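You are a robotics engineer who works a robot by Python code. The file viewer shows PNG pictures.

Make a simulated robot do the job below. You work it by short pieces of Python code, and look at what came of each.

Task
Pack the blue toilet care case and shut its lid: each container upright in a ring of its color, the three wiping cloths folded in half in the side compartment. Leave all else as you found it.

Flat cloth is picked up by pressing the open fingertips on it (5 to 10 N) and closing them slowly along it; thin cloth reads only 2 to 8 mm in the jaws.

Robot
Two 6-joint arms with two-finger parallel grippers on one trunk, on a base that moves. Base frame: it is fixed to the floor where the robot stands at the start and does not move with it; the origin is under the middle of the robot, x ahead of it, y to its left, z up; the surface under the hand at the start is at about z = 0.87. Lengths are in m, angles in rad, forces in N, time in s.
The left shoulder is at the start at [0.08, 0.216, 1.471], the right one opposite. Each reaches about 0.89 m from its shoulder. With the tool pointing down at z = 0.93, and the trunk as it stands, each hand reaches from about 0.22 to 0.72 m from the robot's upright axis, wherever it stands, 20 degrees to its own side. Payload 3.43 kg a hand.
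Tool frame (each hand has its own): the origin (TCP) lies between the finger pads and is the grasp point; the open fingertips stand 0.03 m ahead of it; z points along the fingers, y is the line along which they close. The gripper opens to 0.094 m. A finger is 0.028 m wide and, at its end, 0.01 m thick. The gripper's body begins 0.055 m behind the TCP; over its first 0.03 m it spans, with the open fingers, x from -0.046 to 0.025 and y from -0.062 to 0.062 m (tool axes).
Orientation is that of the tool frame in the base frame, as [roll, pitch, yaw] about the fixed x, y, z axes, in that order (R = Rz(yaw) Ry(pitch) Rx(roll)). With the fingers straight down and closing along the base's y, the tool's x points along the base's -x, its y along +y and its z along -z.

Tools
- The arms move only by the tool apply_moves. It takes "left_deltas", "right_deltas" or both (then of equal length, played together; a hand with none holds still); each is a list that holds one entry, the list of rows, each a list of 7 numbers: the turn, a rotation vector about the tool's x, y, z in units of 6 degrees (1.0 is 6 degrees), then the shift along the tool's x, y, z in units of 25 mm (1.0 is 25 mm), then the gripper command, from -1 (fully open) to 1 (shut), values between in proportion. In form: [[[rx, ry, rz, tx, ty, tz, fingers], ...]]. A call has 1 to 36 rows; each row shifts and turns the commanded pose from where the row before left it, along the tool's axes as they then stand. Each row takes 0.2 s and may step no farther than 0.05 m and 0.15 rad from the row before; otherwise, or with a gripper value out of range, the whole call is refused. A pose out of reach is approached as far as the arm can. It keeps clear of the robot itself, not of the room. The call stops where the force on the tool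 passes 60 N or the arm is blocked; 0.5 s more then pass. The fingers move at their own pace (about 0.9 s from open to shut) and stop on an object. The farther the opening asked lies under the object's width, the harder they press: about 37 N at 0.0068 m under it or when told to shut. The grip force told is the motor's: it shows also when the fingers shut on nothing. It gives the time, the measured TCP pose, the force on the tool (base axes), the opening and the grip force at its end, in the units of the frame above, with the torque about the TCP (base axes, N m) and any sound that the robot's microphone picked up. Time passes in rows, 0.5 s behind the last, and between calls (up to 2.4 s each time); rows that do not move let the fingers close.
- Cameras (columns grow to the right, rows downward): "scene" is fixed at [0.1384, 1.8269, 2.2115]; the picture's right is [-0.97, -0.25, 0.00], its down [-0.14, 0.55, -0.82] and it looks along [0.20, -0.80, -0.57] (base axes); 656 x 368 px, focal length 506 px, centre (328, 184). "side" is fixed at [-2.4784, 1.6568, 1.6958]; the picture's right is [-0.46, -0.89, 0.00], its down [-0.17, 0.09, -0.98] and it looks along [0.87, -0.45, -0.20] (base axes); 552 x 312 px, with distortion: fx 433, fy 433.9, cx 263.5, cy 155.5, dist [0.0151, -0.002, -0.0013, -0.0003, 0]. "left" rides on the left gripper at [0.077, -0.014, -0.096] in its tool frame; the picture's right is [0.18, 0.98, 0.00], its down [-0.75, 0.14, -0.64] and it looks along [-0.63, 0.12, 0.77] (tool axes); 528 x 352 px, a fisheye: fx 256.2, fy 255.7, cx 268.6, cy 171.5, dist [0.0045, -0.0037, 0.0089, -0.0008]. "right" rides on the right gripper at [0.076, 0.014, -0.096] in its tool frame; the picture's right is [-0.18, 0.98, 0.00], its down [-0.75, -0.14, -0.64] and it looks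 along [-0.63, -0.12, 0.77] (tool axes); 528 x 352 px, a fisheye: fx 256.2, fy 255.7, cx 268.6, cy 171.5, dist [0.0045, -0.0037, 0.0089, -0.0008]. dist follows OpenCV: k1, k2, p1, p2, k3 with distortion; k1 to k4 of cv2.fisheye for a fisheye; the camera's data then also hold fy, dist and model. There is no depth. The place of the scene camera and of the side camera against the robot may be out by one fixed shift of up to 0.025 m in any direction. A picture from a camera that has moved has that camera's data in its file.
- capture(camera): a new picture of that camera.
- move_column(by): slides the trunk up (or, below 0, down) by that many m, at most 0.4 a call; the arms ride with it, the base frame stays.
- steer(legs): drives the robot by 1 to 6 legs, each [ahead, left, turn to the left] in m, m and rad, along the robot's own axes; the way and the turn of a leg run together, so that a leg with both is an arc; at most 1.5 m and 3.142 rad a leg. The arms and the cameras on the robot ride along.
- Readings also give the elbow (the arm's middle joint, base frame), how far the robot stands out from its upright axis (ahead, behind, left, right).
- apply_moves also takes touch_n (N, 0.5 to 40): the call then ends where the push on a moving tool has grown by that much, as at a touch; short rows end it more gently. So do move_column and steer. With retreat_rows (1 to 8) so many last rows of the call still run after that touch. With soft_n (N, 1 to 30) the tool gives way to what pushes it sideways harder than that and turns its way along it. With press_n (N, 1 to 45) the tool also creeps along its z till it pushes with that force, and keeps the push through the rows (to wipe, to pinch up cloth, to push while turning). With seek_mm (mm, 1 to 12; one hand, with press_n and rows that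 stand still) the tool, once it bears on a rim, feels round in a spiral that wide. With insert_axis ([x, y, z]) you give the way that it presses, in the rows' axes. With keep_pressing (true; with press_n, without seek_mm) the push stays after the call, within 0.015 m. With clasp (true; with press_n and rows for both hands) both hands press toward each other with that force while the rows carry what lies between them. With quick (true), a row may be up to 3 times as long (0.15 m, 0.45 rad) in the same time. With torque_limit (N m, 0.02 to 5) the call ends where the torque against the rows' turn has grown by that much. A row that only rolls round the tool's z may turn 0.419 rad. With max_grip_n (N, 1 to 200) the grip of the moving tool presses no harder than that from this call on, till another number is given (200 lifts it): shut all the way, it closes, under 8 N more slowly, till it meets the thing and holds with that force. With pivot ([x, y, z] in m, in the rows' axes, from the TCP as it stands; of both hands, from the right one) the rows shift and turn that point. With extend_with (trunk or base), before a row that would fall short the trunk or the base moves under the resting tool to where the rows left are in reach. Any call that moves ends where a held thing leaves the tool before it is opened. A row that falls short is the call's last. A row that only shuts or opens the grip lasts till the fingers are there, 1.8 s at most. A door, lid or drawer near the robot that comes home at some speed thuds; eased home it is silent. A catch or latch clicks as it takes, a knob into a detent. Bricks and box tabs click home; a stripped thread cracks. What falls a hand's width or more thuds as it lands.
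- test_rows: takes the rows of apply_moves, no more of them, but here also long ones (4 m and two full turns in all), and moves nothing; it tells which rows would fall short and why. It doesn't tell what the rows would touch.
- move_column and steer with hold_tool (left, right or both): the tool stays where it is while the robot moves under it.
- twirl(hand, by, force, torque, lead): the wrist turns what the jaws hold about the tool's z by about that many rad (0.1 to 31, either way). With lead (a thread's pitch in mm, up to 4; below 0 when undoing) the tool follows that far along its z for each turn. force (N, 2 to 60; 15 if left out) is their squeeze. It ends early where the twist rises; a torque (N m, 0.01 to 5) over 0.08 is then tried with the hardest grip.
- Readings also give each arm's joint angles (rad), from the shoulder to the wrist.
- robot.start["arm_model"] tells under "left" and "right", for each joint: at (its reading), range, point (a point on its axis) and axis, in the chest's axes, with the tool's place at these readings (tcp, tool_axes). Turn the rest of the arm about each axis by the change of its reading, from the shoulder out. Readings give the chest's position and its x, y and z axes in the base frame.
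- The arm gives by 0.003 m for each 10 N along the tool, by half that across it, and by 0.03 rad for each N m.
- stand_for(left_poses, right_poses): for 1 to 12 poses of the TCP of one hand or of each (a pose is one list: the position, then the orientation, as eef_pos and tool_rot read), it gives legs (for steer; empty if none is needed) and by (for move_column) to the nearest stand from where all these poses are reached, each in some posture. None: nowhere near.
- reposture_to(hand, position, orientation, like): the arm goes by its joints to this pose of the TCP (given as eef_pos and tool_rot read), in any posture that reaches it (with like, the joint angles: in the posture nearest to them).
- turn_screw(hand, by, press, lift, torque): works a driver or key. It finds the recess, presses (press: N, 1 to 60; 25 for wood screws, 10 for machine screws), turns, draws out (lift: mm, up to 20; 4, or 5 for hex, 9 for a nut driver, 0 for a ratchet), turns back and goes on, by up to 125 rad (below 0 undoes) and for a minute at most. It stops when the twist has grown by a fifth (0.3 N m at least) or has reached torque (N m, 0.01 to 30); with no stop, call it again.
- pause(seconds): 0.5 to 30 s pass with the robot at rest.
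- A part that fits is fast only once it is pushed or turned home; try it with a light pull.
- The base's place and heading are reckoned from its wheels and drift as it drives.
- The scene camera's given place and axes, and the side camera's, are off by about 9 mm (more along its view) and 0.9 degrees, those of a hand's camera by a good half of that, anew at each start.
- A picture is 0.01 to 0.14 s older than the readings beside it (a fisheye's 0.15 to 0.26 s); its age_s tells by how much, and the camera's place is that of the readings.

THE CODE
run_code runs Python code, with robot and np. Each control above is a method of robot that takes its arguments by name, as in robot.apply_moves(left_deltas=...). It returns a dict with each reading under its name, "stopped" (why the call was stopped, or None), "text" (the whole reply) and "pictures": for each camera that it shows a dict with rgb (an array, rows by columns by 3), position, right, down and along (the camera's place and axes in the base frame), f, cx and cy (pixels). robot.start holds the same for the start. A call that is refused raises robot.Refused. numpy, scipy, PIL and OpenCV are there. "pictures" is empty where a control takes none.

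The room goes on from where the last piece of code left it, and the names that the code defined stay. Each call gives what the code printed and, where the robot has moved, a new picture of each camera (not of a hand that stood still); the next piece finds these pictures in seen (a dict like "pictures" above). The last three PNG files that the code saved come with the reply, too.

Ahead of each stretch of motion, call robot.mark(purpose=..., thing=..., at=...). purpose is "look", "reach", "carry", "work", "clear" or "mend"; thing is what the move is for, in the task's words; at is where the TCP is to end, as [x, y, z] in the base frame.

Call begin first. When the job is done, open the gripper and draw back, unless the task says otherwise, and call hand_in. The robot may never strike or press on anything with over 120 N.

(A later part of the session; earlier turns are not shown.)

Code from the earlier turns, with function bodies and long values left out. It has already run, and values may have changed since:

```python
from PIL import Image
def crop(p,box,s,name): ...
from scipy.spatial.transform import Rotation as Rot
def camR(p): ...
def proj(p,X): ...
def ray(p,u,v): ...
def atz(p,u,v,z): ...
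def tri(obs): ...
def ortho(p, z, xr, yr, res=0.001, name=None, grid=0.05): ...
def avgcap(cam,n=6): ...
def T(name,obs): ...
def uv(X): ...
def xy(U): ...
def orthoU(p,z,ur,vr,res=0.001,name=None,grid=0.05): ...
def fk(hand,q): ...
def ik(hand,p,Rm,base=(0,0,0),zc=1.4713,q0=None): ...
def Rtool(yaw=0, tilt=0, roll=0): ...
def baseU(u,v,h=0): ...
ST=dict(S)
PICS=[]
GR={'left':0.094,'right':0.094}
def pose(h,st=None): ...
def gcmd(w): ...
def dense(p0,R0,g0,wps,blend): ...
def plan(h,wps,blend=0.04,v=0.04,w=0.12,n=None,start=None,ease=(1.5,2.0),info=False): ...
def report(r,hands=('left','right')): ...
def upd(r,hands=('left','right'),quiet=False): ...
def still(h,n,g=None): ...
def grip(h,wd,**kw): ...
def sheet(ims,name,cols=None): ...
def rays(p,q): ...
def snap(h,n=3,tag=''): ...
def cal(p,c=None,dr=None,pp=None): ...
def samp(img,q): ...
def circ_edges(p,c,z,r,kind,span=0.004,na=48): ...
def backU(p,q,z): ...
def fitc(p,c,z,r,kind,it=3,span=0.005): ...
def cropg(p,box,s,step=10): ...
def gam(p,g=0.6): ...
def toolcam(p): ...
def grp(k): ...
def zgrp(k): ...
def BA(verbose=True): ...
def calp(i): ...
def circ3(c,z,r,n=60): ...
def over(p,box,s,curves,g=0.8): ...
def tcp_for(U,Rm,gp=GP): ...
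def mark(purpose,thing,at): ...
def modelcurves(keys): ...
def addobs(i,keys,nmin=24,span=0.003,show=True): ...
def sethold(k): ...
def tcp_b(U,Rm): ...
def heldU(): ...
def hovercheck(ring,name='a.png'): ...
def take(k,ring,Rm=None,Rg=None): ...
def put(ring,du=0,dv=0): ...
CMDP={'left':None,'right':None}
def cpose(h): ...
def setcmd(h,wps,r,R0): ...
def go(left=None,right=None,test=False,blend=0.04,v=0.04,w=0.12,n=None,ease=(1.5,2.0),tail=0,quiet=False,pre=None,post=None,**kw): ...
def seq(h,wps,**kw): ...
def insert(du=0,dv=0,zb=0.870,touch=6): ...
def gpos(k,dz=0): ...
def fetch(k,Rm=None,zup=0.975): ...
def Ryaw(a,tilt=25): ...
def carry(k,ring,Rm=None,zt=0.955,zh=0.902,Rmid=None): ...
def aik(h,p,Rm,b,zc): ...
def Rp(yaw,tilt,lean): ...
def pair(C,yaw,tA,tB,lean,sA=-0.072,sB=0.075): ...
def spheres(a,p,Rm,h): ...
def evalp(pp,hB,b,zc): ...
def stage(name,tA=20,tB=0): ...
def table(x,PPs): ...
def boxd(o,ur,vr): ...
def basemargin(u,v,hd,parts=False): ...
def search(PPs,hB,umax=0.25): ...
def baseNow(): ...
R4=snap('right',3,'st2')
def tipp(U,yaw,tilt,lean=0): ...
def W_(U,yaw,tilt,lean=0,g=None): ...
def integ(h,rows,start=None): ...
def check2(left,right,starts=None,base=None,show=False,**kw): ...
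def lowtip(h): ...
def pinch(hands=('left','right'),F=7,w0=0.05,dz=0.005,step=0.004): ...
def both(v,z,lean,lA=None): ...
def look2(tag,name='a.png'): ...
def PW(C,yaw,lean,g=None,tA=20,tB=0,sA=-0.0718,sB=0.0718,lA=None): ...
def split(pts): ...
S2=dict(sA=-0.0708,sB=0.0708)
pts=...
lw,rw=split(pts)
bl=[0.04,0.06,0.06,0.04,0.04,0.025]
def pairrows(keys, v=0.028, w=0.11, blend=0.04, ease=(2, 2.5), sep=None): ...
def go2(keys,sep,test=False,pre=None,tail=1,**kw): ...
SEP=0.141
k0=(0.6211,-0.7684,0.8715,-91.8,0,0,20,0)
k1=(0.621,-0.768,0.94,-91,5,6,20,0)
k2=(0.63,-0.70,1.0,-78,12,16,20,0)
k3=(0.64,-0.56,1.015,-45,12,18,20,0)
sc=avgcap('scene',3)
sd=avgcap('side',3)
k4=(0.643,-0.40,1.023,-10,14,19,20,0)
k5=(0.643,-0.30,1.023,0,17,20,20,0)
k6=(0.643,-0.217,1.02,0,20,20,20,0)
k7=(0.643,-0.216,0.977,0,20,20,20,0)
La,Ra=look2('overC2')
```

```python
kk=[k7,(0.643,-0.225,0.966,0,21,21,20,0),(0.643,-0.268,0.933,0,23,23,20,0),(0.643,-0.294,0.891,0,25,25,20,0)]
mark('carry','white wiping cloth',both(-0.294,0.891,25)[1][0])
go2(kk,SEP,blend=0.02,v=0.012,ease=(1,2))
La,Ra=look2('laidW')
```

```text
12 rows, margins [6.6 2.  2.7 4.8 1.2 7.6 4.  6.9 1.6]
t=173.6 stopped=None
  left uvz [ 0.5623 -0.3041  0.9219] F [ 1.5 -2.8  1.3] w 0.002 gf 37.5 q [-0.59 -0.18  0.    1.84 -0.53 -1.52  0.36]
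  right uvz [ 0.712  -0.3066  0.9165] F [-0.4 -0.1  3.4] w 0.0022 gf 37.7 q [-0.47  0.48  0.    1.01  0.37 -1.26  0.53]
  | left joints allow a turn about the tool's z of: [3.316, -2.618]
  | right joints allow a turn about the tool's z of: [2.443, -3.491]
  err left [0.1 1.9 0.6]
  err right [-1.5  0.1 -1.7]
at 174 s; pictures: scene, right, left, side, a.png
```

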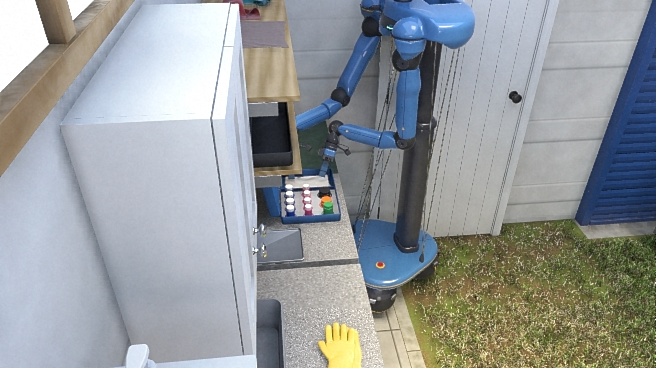

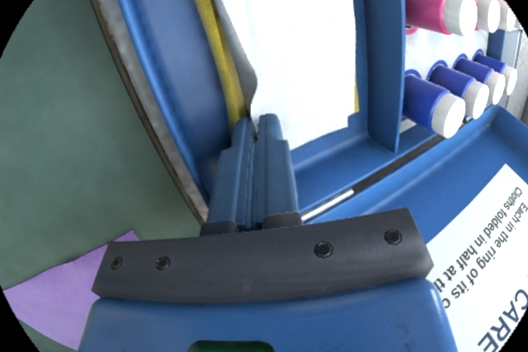

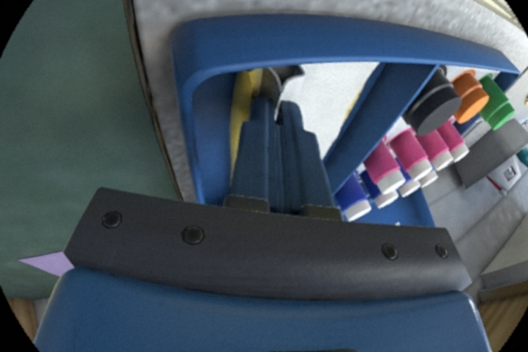

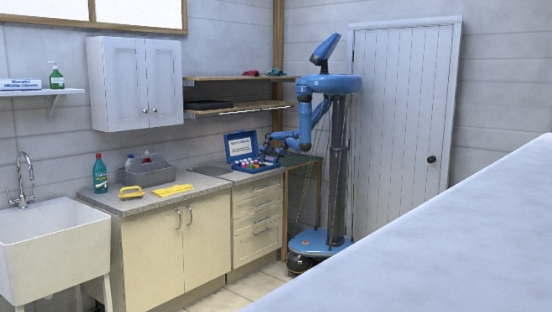

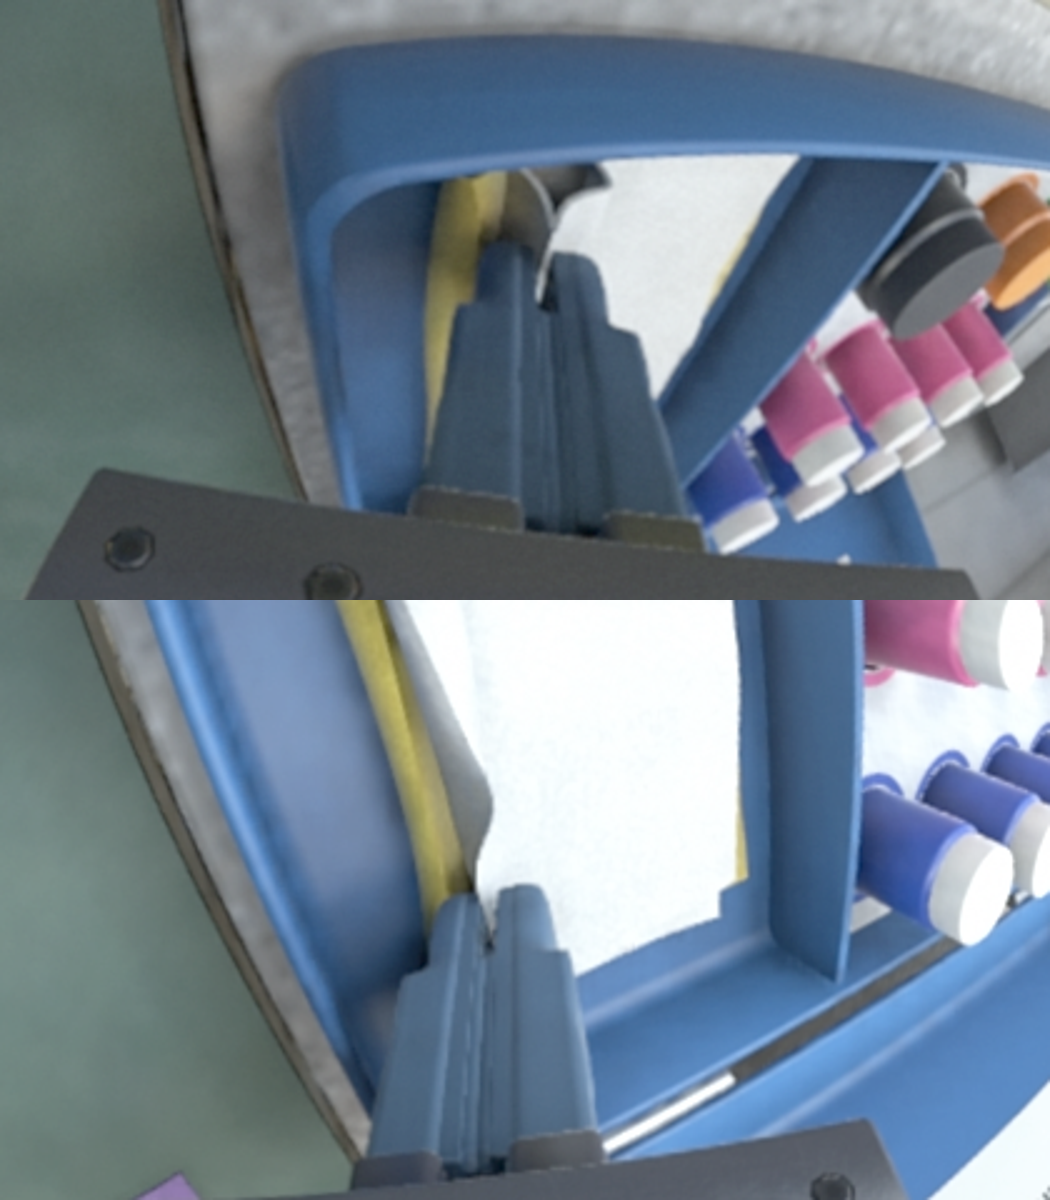

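```python
kr=[kk[-1],(0.643,-0.310,0.928,0,23,23,20,0),(0.643,-0.335,0.968,0,18,18,20,0)]
mark('clear','white wiping cloth',both(-0.335,0.968,18)[1][0])
go2(kr,SEP,blend=0.02,v=0.02,pre=0.02,ease=(2,2))
La,Ra=look2('relW')
sheet([orthoU(gam(cal(p),1.5),0.882,(0.50,0.79),(-0.36,-0.15),0.0005,grid=0.02) for p in(La,Ra)],'b.png')
sheet([orthoU(cal(p),0.8705,(0.72,0.99),(-0.65,-0.35),0.0006,grid=0.02) for p in [R4]+[q for q in PICS if q['tag'] in('liftW','liftY') and q['hand']=='right']+[Ra]],'c.png',2)
```

```text
7 rows, margins [6.7 2.5 1.8 4.8 1.4 6.1 2.6 6.6 1.6]
t=176.2 stopped=None
  left uvz [ 0.5624 -0.3429  0.9999] F [ 1.6 -1.7 -0.9] w 0.02 gf 0.0 q [-0.64 -0.13  0.    2.07 -0.44 -1.76  0.32]
  right uvz [ 0.7122 -0.3442  0.9951] F [-0.7  0.1  0.1] w 0.0202 gf 0.0 q [-0.45  0.44  0.    1.35  0.26 -1.62  0.62]
  | left joints allow a turn about the tool's z of: [3.316, -2.618]
  | right joints allow a turn about the tool's z of: [2.269, -3.491]
  err left [0.2 0.8 0.3]
  err right [-1.3  0.1 -1.4]
at 176 s; pictures: scene, right, left, side, a.png, b.png, c.png
```

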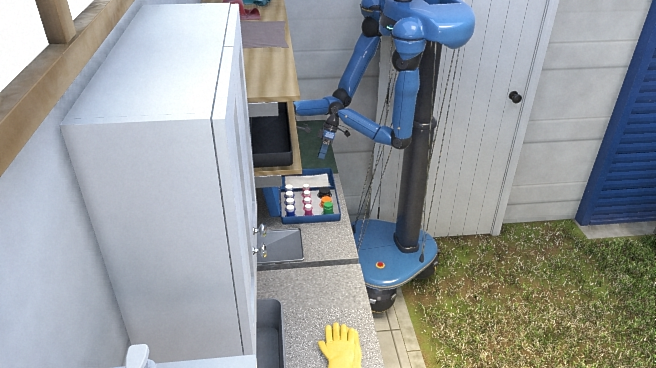

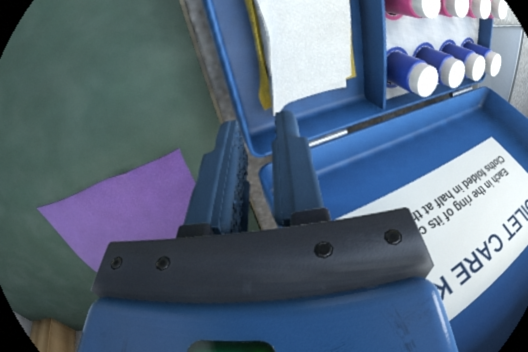

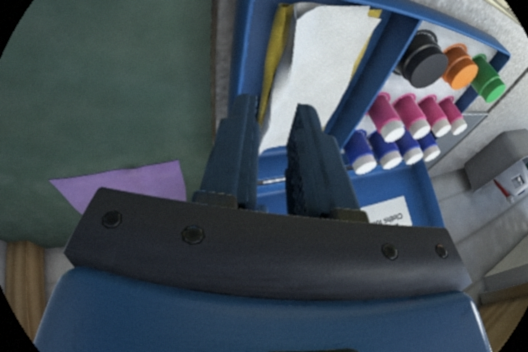

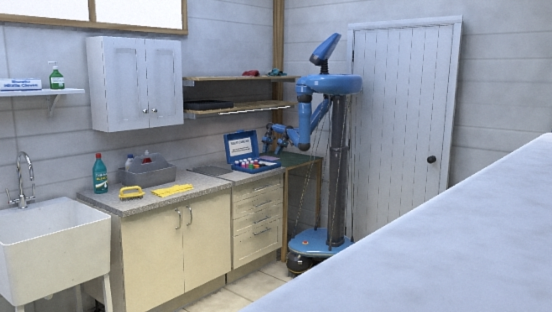

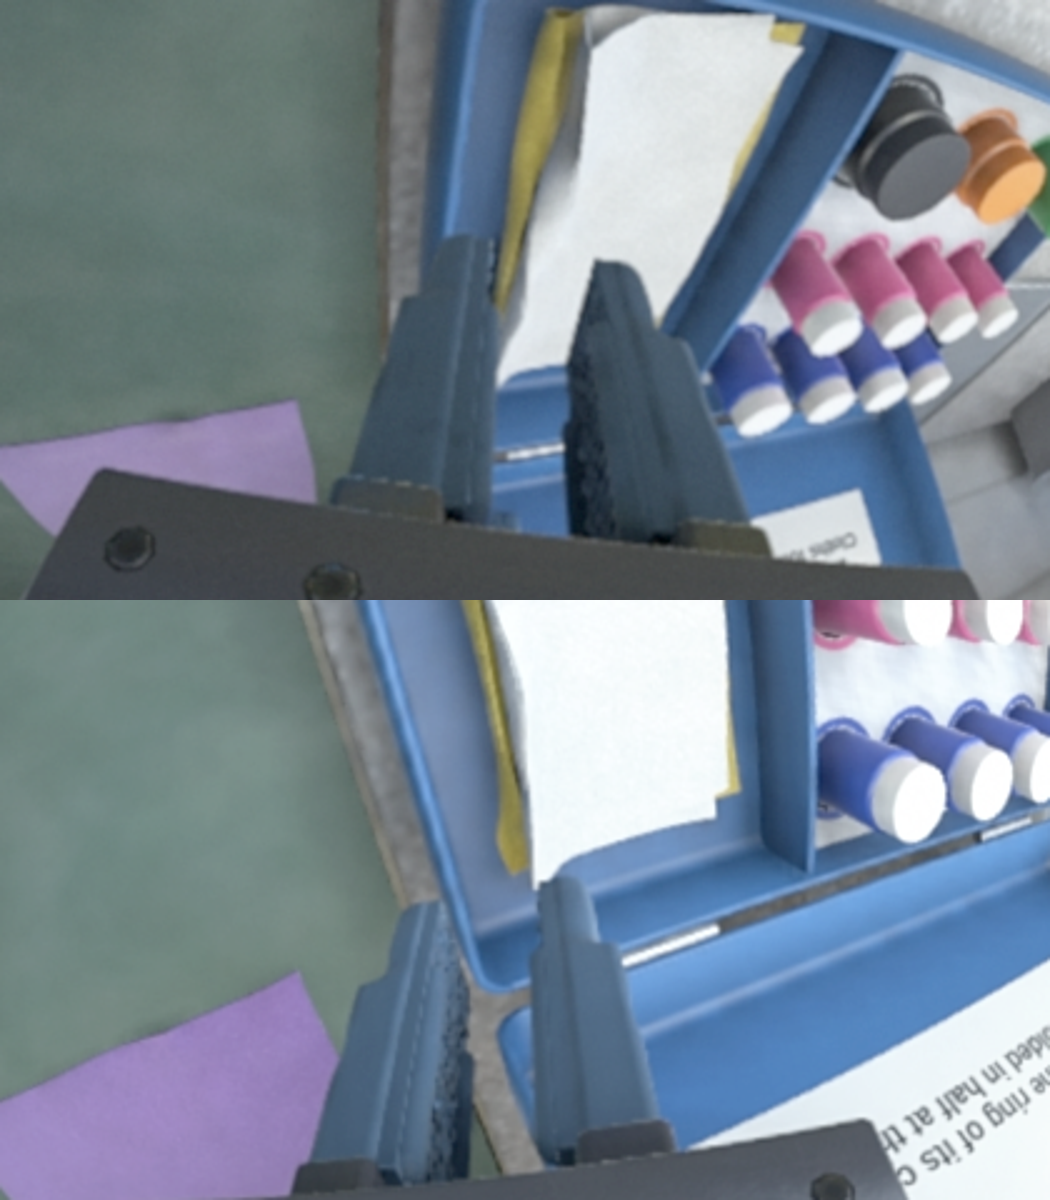

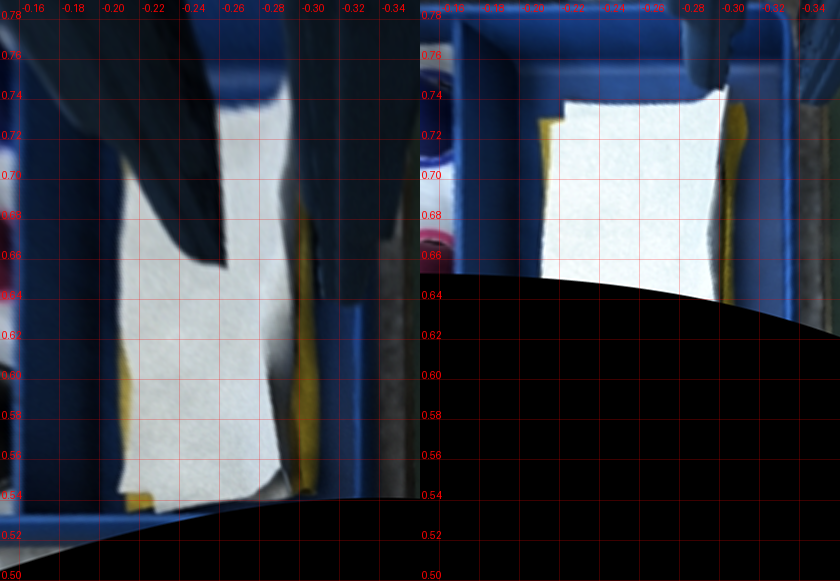

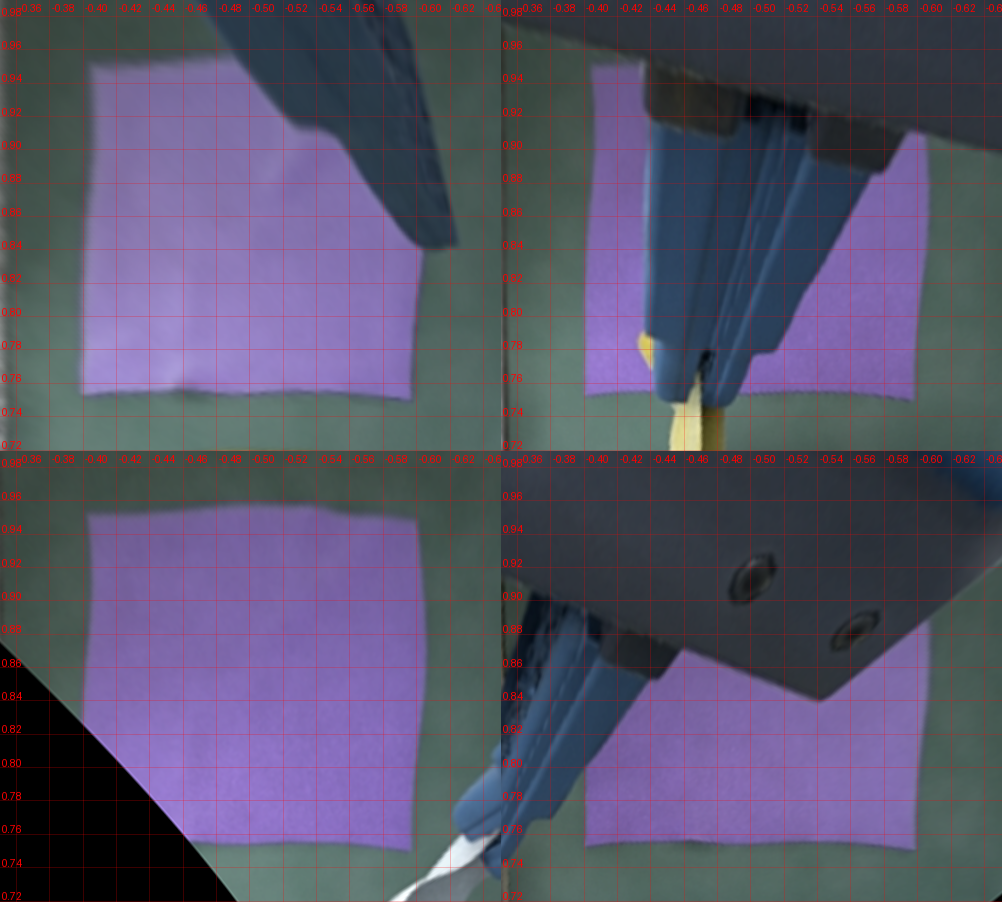

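```python
b,zc=baseNow()
for tA,tB in((35,15),(36,20),(32,15),(38,20)):
    for z in(1.375,1.39,1.405,1.42):
        a,c=PW((0.855,-0.497,0.8715),0,0,tA=tA,tB=tB,sA=-0.0705,sB=0.0705); print(tA,tB,z,np.round(evalp([a[:2],c[:2]],'right',b,z),1))
print()
for C,lA,lB in(((0.855,-0.497,0.95),0,0),((0.80,-0.49,0.97),0,8),((0.72,-0.47,1.01),3,14),((0.65,-0.42,1.025),8,18),((0.645,-0.3,1.025),15,20),((0.645,-0.216,1.025),20,20),((0.645,-0.216,0.98),20,20),((0.645,-0.295,0.897),25,25)):
    a,c=PW(C,0,lB,lA=lA,tA=35,tB=15,sA=-0.0705,sB=0.0705); print(C,np.round(evalp([a[:2],c[:2]],'right',b,1.468),1))
```

```text
35 15 1.375 [3.4 5.9 5.2 3.  0.2 9.4 5.  6.6 0.2]
35 15 1.39 [ 3.1  6.1  5.5  3.5 -0.   9.9  5.4  7.3  0.7]
35 15 1.405 [ 2.8  6.3  5.8  4.  -0.2 10.5  6.   8.2  1.2]
35 15 1.42 [ 2.6  6.6  6.1  4.5 -0.5 11.7  7.   9.7  1.2]
36 20 1.375 [ 3.4  5.8  5.3  2.9  0.7  8.6  5.1  5.7 -0.5]
36 20 1.39 [ 3.2  6.1  5.6  3.4  0.5  8.9  5.4  6.3 -0.2]
36 20 1.405 [2.9 6.3 5.9 3.9 0.3 9.3 5.8 7.  0.2]
36 20 1.42 [2.6 6.5 6.2 4.4 0.  9.8 6.3 7.7 0.7]
32 15 1.375 [ 3.3  6.   4.9  3.2  0.2  9.4  5.   6.6 -0.2]
32 15 1.39 [ 3.   6.2  5.2  3.6 -0.   9.9  5.4  7.3  0.3]
32 15 1.405 [ 2.7  6.4  5.5  4.1 -0.2 10.5  6.   8.2  0.9]
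32 15 1.42 [ 2.4  6.7  5.8  4.7 -0.5 11.7  7.   9.7  0.9]
38 20 1.375 [ 3.5  5.8  5.5  2.9  0.7  8.6  5.1  5.7 -0.3]
38 20 1.39 [3.2 6.  5.8 3.3 0.5 8.9 5.4 6.3 0.1]
38 20 1.405 [3.  6.2 6.1 3.8 0.3 9.3 5.8 7.  0.5]
38 20 1.42 [2.7 6.5 6.4 4.4 0.  9.8 6.3 7.7 0.9]

(0.855, -0.497, 0.95) [3.1 6.1 5.5 6.1 0.  9.9 5.4 9.9 0.6]
(0.8, -0.49, 0.97) [4.9 4.8 4.6 5.4 2.1 7.  3.8 7.5 0.3]
(0.72, -0.47, 1.01) [7.6 3.1 3.2 5.  4.9 4.8 2.4 6.1 1.1]
(0.65, -0.42, 1.025) [9.9 1.8 2.4 4.8 6.5 3.7 2.1 5.5 1.1]
(0.645, -0.3, 1.025) [11.1  1.2  3.2  5.   4.7  4.9  3.   6.3  1.1]
(0.645, -0.216, 1.025) [11.4  1.   4.1  5.2  3.   6.2  3.7  7.4  1.1]
(0.645, -0.216, 0.98) [10.2  1.6  5.   5.3  2.3  6.8  4.6  7.2  1.1]
(0.645, -0.295, 0.897) [7.2 3.3 5.1 5.1 2.6 6.5 6.  5.9 1.1]
at 176 s; pictures: none, as the robot has not moved
```

```python
TA,TB=37,17; S3=dict(sA=-0.0705,sB=0.0705)
PC=(0.8565,-0.4965)
pts=[PW((0.68,-0.47,0.972),0,12,0.035,tA=28,tB=7,lA=4,**S3),PW((0.78,-0.4965,0.96),0,6,0.05,tA=36,tB=14,lA=-2,**S3),PW((*PC,0.945),-0.8,0,0.05,tA=TA,tB=TB,**S3)]
lw,rw=split(pts); check2(lw,rw,show=True,blend=0.05)
go(left=lw,right=rw,blend=0.05,test=True)
```

```text
[[8.5 2.5 1.8 4.8 3.2 6.  2.5 6.5 1.6]
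 [8.3 2.7 2.  4.8 3.7 5.7 2.4 6.3 1.5]
 [7.9 2.9 2.3 4.8 4.  5.4 2.2 6.1 1.4]
 [7.4 3.2 2.8 4.9 4.2 5.2 2.2 6.1 1.3]
 [6.7 3.6 3.4 5.  3.9 5.5 2.5 6.2 0.9]
 [5.9 4.1 4.2 5.1 3.1 6.1 3.  6.6 0.6]
 [5.1 4.6 4.9 5.3 2.2 6.9 3.6 7.2 0.5]
 [4.1 5.3 5.4 5.6 1.2 8.  4.4 8.1 0.3]
 [3.4 5.9 5.7 5.9 0.4 9.2 5.2 9.1 0.5]
 [3.1 6.1 5.9 6.  0.1 9.7 5.6 9.6 0.8]]
10 rows; min margins (A reach, elbow, wrist, z | B reach, elbow, wrist, z | gap/2cm) [3.1 2.5 1.8 4.8 0.1 5.2 2.2 6.1 0.3]
10 every row is in reach
at 176 s; pictures: scene, side
```

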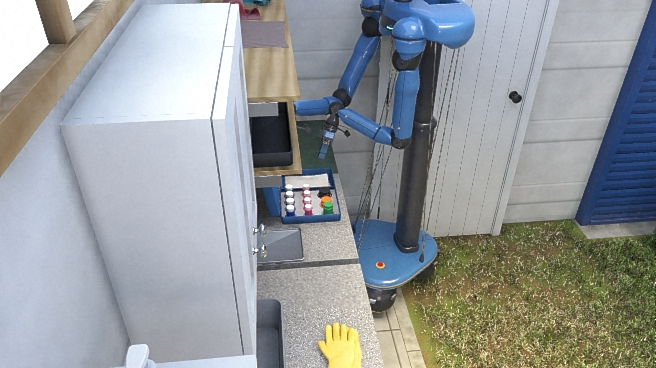

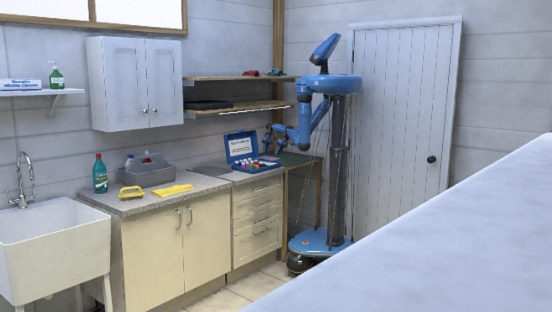

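```python
mark('reach','purple wiping cloth',rw[-1][0]-[0,0,0.068])
r=go(left=lw,right=rw,blend=0.05,ease=(1.5,3))
print(lowtip('left'),lowtip('right'),ST['chest position'])
assert not r['stopped']
dz=min(lowtip('left')[1],lowtip('right')[1])-0.8765
r=upd(robot.move_column(by=-float(dz))); CMDP.update(left=None,right=None)
print(lowtip('left'),lowtip('right'),ST['chest position'])
La=snap('left',2,'overP'); Ra=snap('right',2,'overP')
sheet([orthoU(cal(p),0.8705,(0.72,0.99),(-0.65,-0.35),0.0005,grid=0.02) for p in(La,Ra)],'a.png',2)
for h in('left','right'): print(h,'closing axis slope mrad',1000*pose(h)[1][2,1])
```

```text
t=178.8 stopped=None
  left uvz [ 0.767  -0.495   0.9743] F [-0.5 -1.6 -0.2] w 0.05 gf 0.1 q [-0.65  0.34  0.    1.35 -0.32 -1.14  0.55]
  right uvz [ 0.9172 -0.4967  0.977 ] F [0.2 1.  0.9] w 0.0502 gf 0.0 q [-0.19  0.81  0.    0.66 -0.1  -1.18  0.35]
  | left joints allow a turn about the tool's z of: [3.491, -2.443]
  | right joints allow a turn about the tool's z of: [2.618, -3.316]
  err mm left [-1.   0.3 -3.1] rot mrad [ 7. 14. -3.] 10 rows
  err mm right [-1.   0.7 -0.8] rot mrad [3. 4. 8.] 10 rows
(array([ 0.7846882 , -0.49510812,  0.95009547]), np.float64(0.9418248306064956)) (array([ 0.92591104, -0.49662633,  0.94827873]), np.float64(0.9442351747961892)) [0.3353, -0.3909, 1.4684]
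t=180.2 stopped=None
  left uvz [ 0.7672 -0.4948  0.909 ] F [ 1.9 -0.9  0.8] w 0.05 gf 0.0 q [-0.65  0.34  0.    1.35 -0.32 -1.14  0.55]
  right uvz [ 0.9179 -0.4965  0.9123] F [-0.2  0.5  1.4] w 0.0502 gf 0.1 q [-0.19  0.81  0.    0.66 -0.1  -1.19  0.35]
(array([ 0.78494454, -0.49498858,  0.88479547]), np.float64(0.8765248306064956)) (array([ 0.92657512, -0.49642189,  0.88359612]), np.float64(0.8795257630724118)) [0.3354, -0.3908, 1.4025]
left closing axis slope mrad 6.932876642812766
right closing axis slope mrad 3.4374512566982887
at 180 s; pictures: scene, right, left, side, a.png
```

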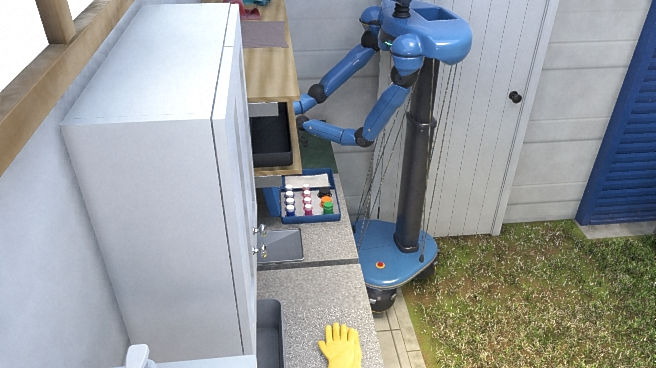

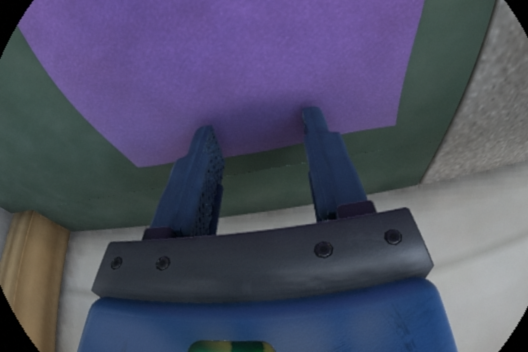

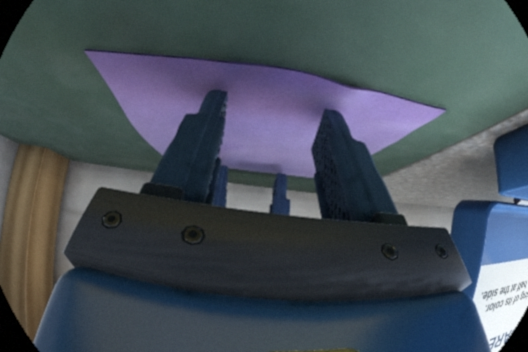

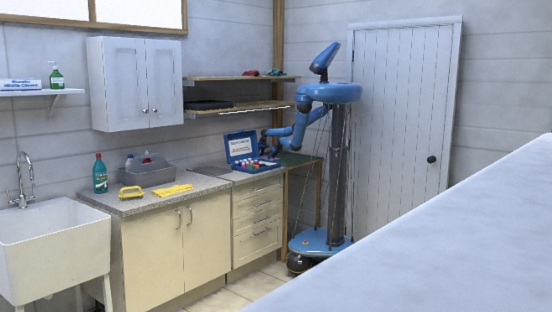

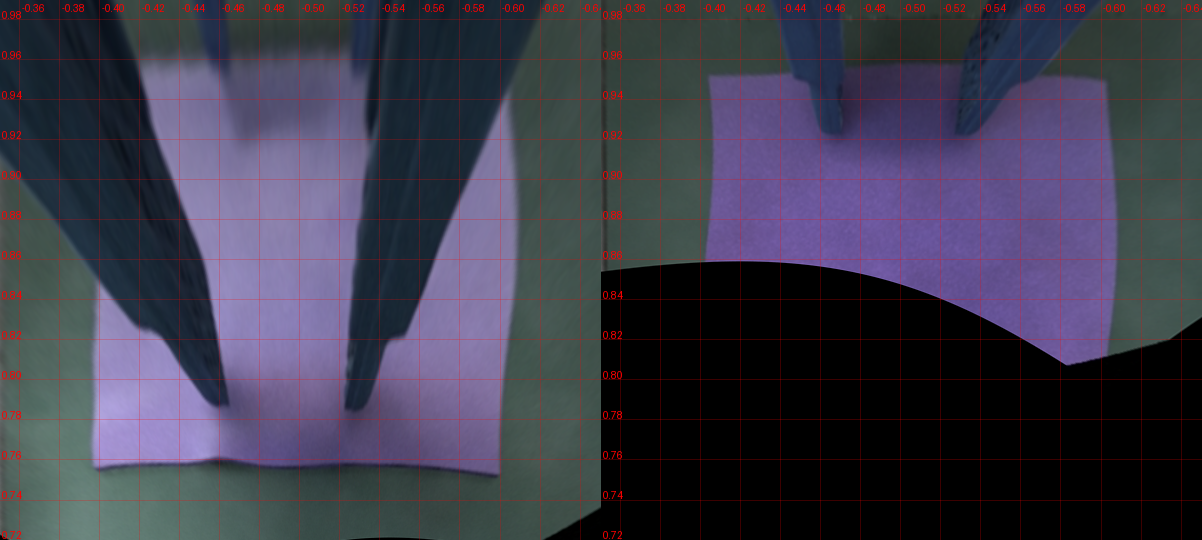

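```python
def pinch3(F=8,w0=0.05,step=0.005):
    a={}; ax=[float(np.sin(np.radians(27))),0.0,float(np.cos(np.radians(27)))]
    for h,dv in(('left',0.001),('right',-0.003)):
        t,Rm=pose(h); Rn=Rot.from_rotvec(xy([-Rm[2,1],0,0])).as_matrix()@Rm
        d=xy([0,dv,0.8725-lowtip(h)[1]]); rv=Rot.from_matrix(Rm.T@Rn).as_rotvec()/np.radians(6)/2
        a[h+'_deltas']=[[[*map(float,rv),*map(float,Rm.T@d/0.025/2),gcmd(w0)]]*2+still(h,4,w0)]
    r=upd(robot.apply_moves(**a,press_n=F,keep_pressing=True,insert_axis=ax))
    for h in('left','right'): print(h,lowtip(h),1000*pose(h)[1][2,1])
    if r['stopped']: return r
    ws=list(np.arange(w0-step,0.013,-step))+[0,0,0]
    r=upd(robot.apply_moves(**{h+'_deltas':[[[0,0,0,0,0,0,gcmd(w_)] for w_ in ws]] for h in('left','right')},press_n=F,insert_axis=ax))
    for h in('left','right'): GR[h]=0; print(h,lowtip(h))
mark('work','purple wiping cloth',pose('right')[0]-[0,0,0.008])
pinch3()
La,Ra=look2('pinchP')
sheet([orthoU(cal(p),0.8705,(0.72,0.99),(-0.65,-0.35),0.0005,grid=0.02) for p in(La,Ra)],'b.png',2)
```

```text
t=181.5 stopped=None
  left uvz [ 0.7679 -0.4945  0.9041] F [ 1.1 -1.8  7.7] w 0.0499 gf 0.0 q [-0.65  0.34  0.    1.33 -0.32 -1.11  0.55]
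  right uvz [ 0.9163 -0.4986  0.9037] F [0.4 1.6 7.7] w 0.0502 gf 0.3 q [-0.18  0.82  0.    0.61 -0.1  -1.15  0.35]
  | left_mean force: [1.43, -1.18, 8.48]
  | left_still pressing with: 8
  | right_mean force: [-0.05, 1.35, 6.7]
  | right_still pressing with: 8
  | left joints allow a turn about the tool's z of: [3.491, -2.443]
  | right joints allow a turn about the tool's z of: [2.618, -3.316]
left (array([ 0.78570082, -0.49496875,  0.87998364]), np.float64(0.871656633090396)) -2.888069563074386
right (array([ 0.92506138, -0.49866982,  0.87499597]), np.float64(0.8709256142332128)) -1.523853722468424
t=184.8 stopped=stopped in row 5 (left hand): the held thing left the tool; the commanded pose is now the measured one
  left uvz [ 0.7681 -0.4943  0.9041] F [ 1.4 -0.1  2.2] w 0.0235 gf 0.6 q [-0.65  0.34  0.    1.33 -0.33 -1.11  0.56]
  right uvz [ 0.9165 -0.4978  0.9038] F [-1.   0.4  4.4] w 0.0234 gf 1.0 q [-0.19  0.81  0.    0.62 -0.11 -1.15  0.36]
  | left_mean force: [1.58, 0.2, 8.02]
  | right_mean force: [0.1, 0.12, 7.92]
  | left joints allow a turn about the tool's z of: [3.491, -2.443]
  | right joints allow a turn about the tool's z of: [2.618, -3.316]
  | stopped in row 5 (left hand): the held thing left the tool; the commanded pose is now the measured one
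left (array([ 0.78611466, -0.49469454,  0.88014543]), np.float64(0.8717174682303807))
right (array([ 0.92538406, -0.49794465,  0.87514009]), np.float64(0.8710028073929853))
at 185 s; pictures: scene, right, left, side, a.png, b.png
```

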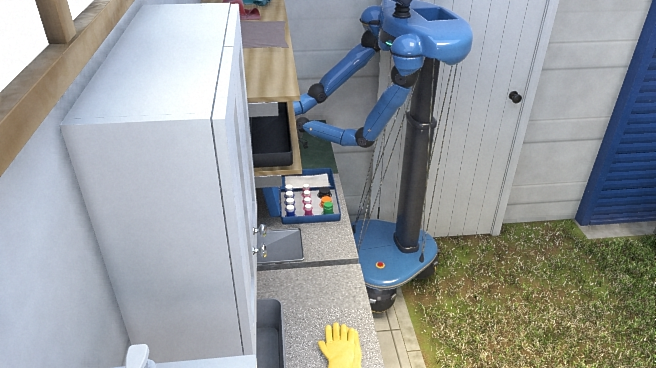

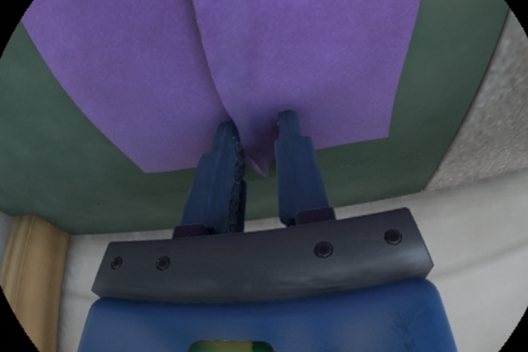

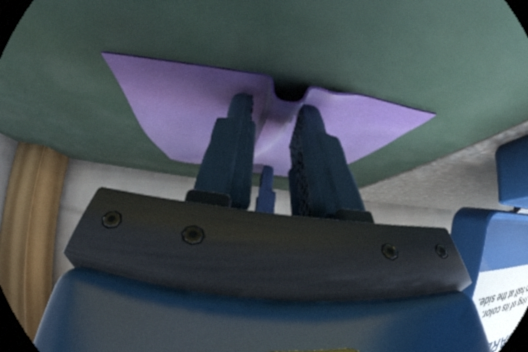

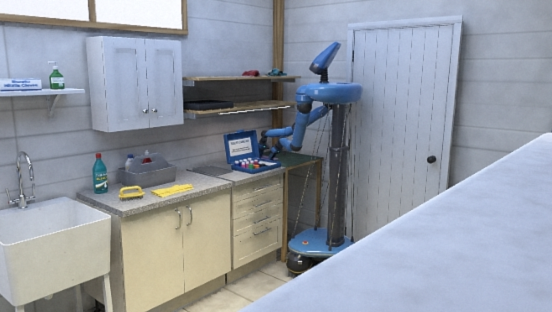

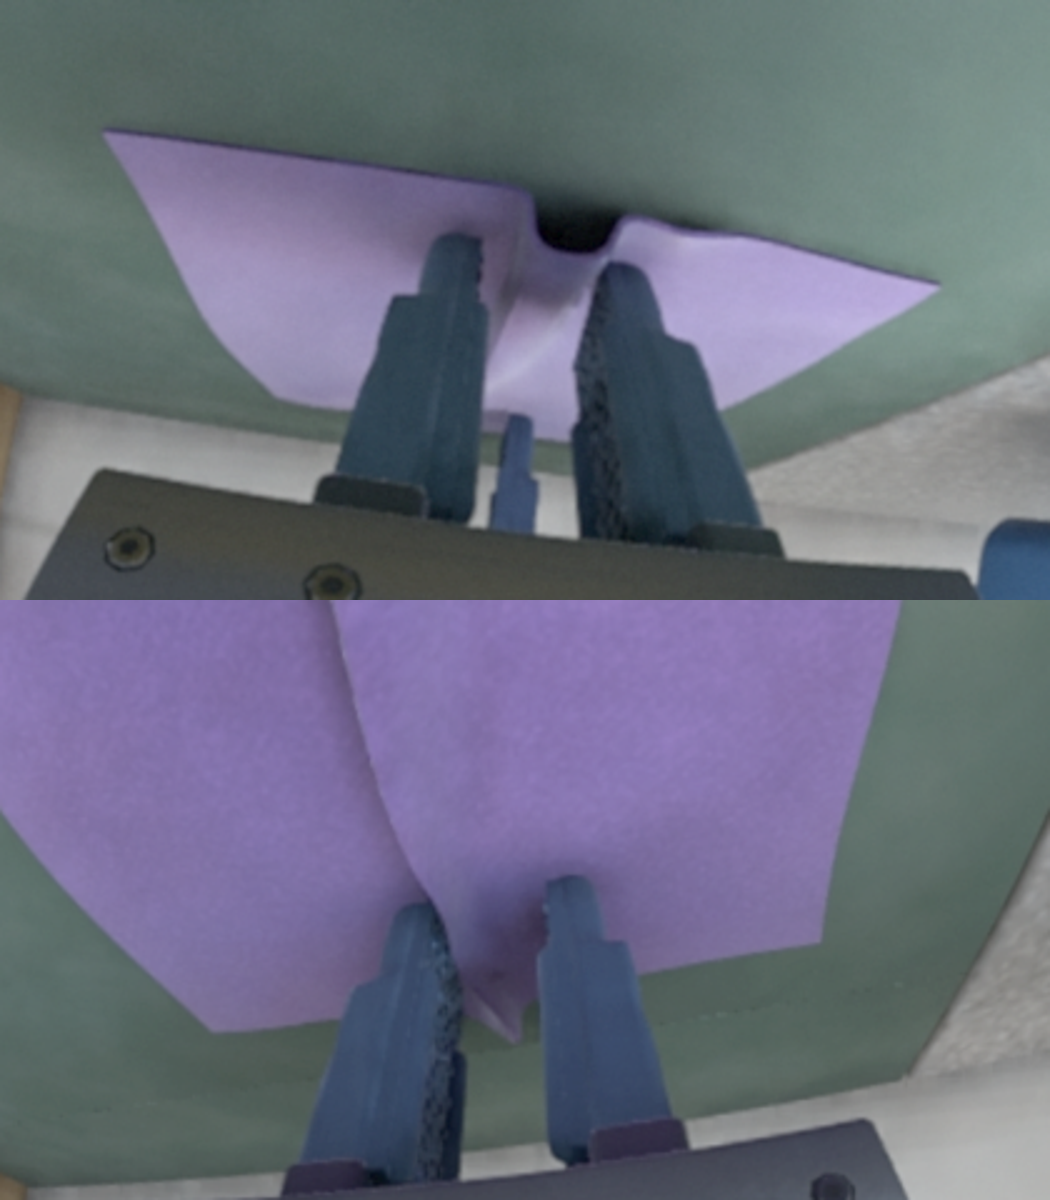

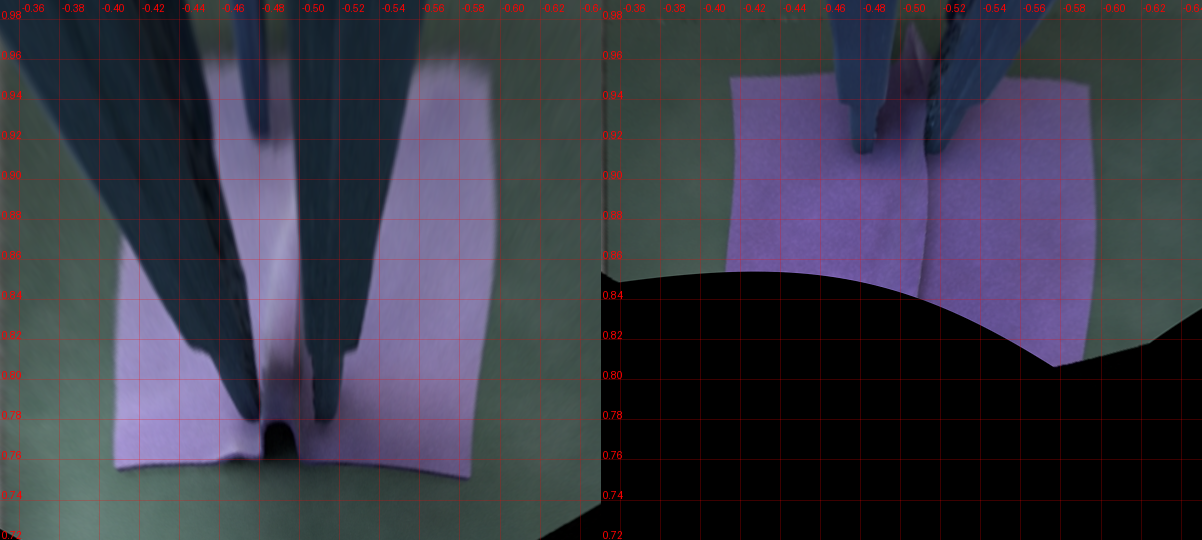

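```python
ax=[float(np.sin(np.radians(27))),0.0,float(np.cos(np.radians(27)))]
mark('work','purple wiping cloth',pose('right')[0])
ws=[0.0235,0.0235,0.0235,0.0185,0.014,0,0,0]
r=upd(robot.apply_moves(**{h+'_deltas':[[[0,0,0,0,0,0,gcmd(w_)] for w_ in ws]] for h in('left','right')},press_n=7,insert_axis=ax))
for h in('left','right'): GR[h]=0; print(h,lowtip(h))
La,Ra=look2('pinchP')
sheet([orthoU(cal(p),0.8705,(0.72,0.99),(-0.65,-0.35),0.0005,grid=0.02) for p in(La,Ra)],'b.png',2)
```

```text
t=192.1 stopped=None
  left uvz [ 0.7692 -0.4948  0.9039] F [ 0.1 -0.8  8.2] w 0.0089 gf 35.6 q [-0.65  0.34  0.    1.32 -0.32 -1.1   0.56]
  right uvz [ 0.9161 -0.4981  0.9038] F [-0.6  0.3  6.6] w 0.0075 gf 13.3 q [-0.19  0.81  0.    0.61 -0.11 -1.14  0.36]
  | left_mean force: [0.58, -0.51, 6.78]
  | right_mean force: [-0.46, 0.3, 7.02]
  | left joints allow a turn about the tool's z of: [3.491, -2.443]
  | right joints allow a turn about the tool's z of: [2.618, -3.316]
left (array([ 0.78737228, -0.49534775,  0.88000068]), np.float64(0.871539222988821))
right (array([ 0.92507991, -0.49821855,  0.87517578]), np.float64(0.870985033170823))
at 192 s; pictures: scene, right, left, side, a.png, b.png
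```

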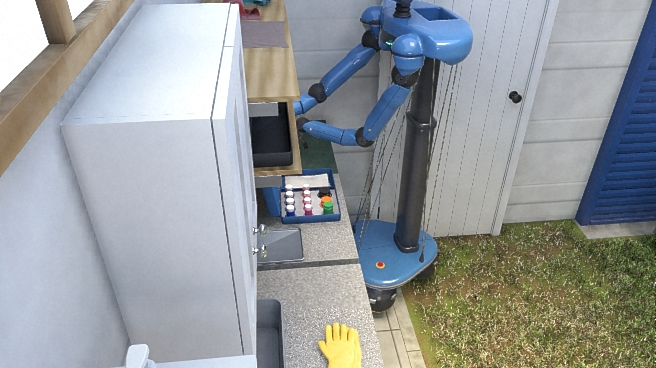

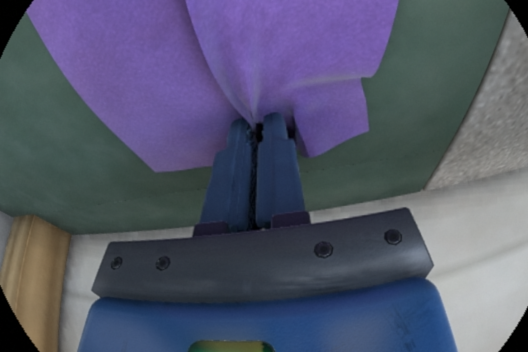

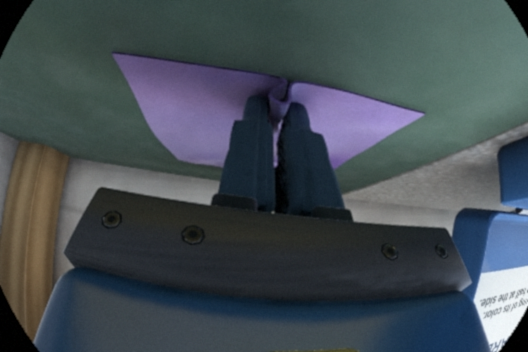

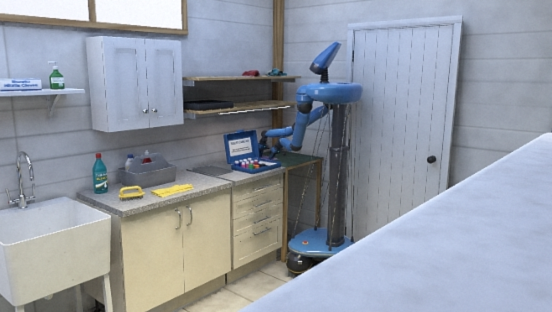

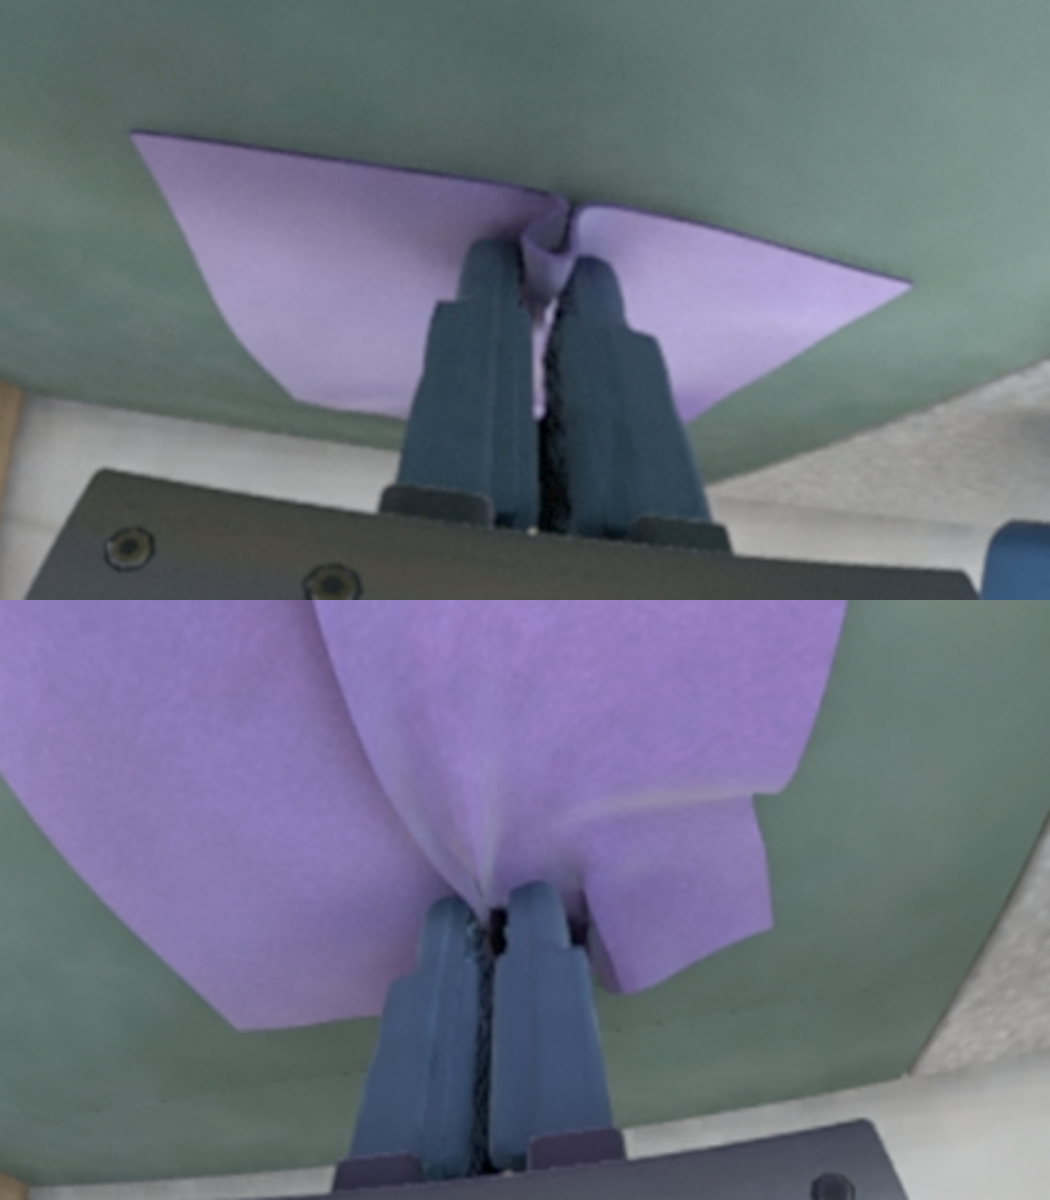

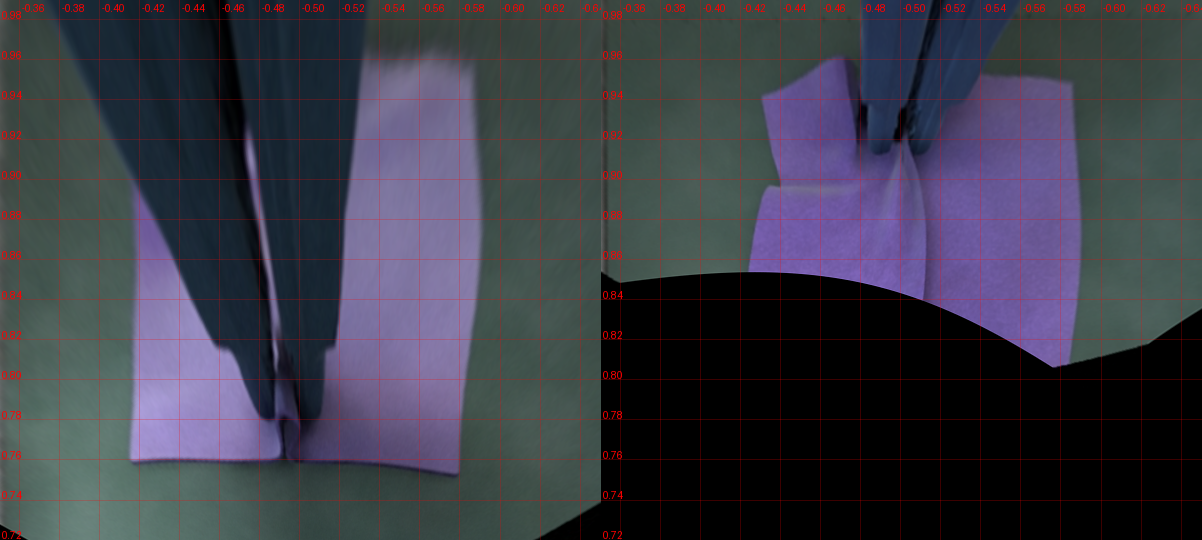

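```python
mark('carry','purple wiping cloth',pose('right')[0]+[0,0,0.066])
r=upd(robot.move_column(by=0.066)); CMDP.update(left=None,right=None)
print(lowtip('left'),lowtip('right'),ST['chest position'])
La,Ra=look2('liftP')
```

```text
t=193.4 stopped=None
  left uvz [ 0.7705 -0.4941  0.9637] F [ 1.  -2.  -0.8] w 0.0088 gf 34.2 q [-0.64  0.34  0.    1.3  -0.32 -1.09  0.56]
  right uvz [ 0.917  -0.4982  0.9657] F [0.8 0.2 0.8] w 0.0021 gf 37.2 q [-0.19  0.82  0.    0.6  -0.11 -1.13  0.36]
(array([ 0.78835439, -0.49459518,  0.93962011]), np.float64(0.9312706097555797)) (array([ 0.92582213, -0.49833749,  0.93702242]), np.float64(0.9329118913050619)) [0.3359, -0.3905, 1.4694]
at 194 s; pictures: scene, right, left, side, a.png
```

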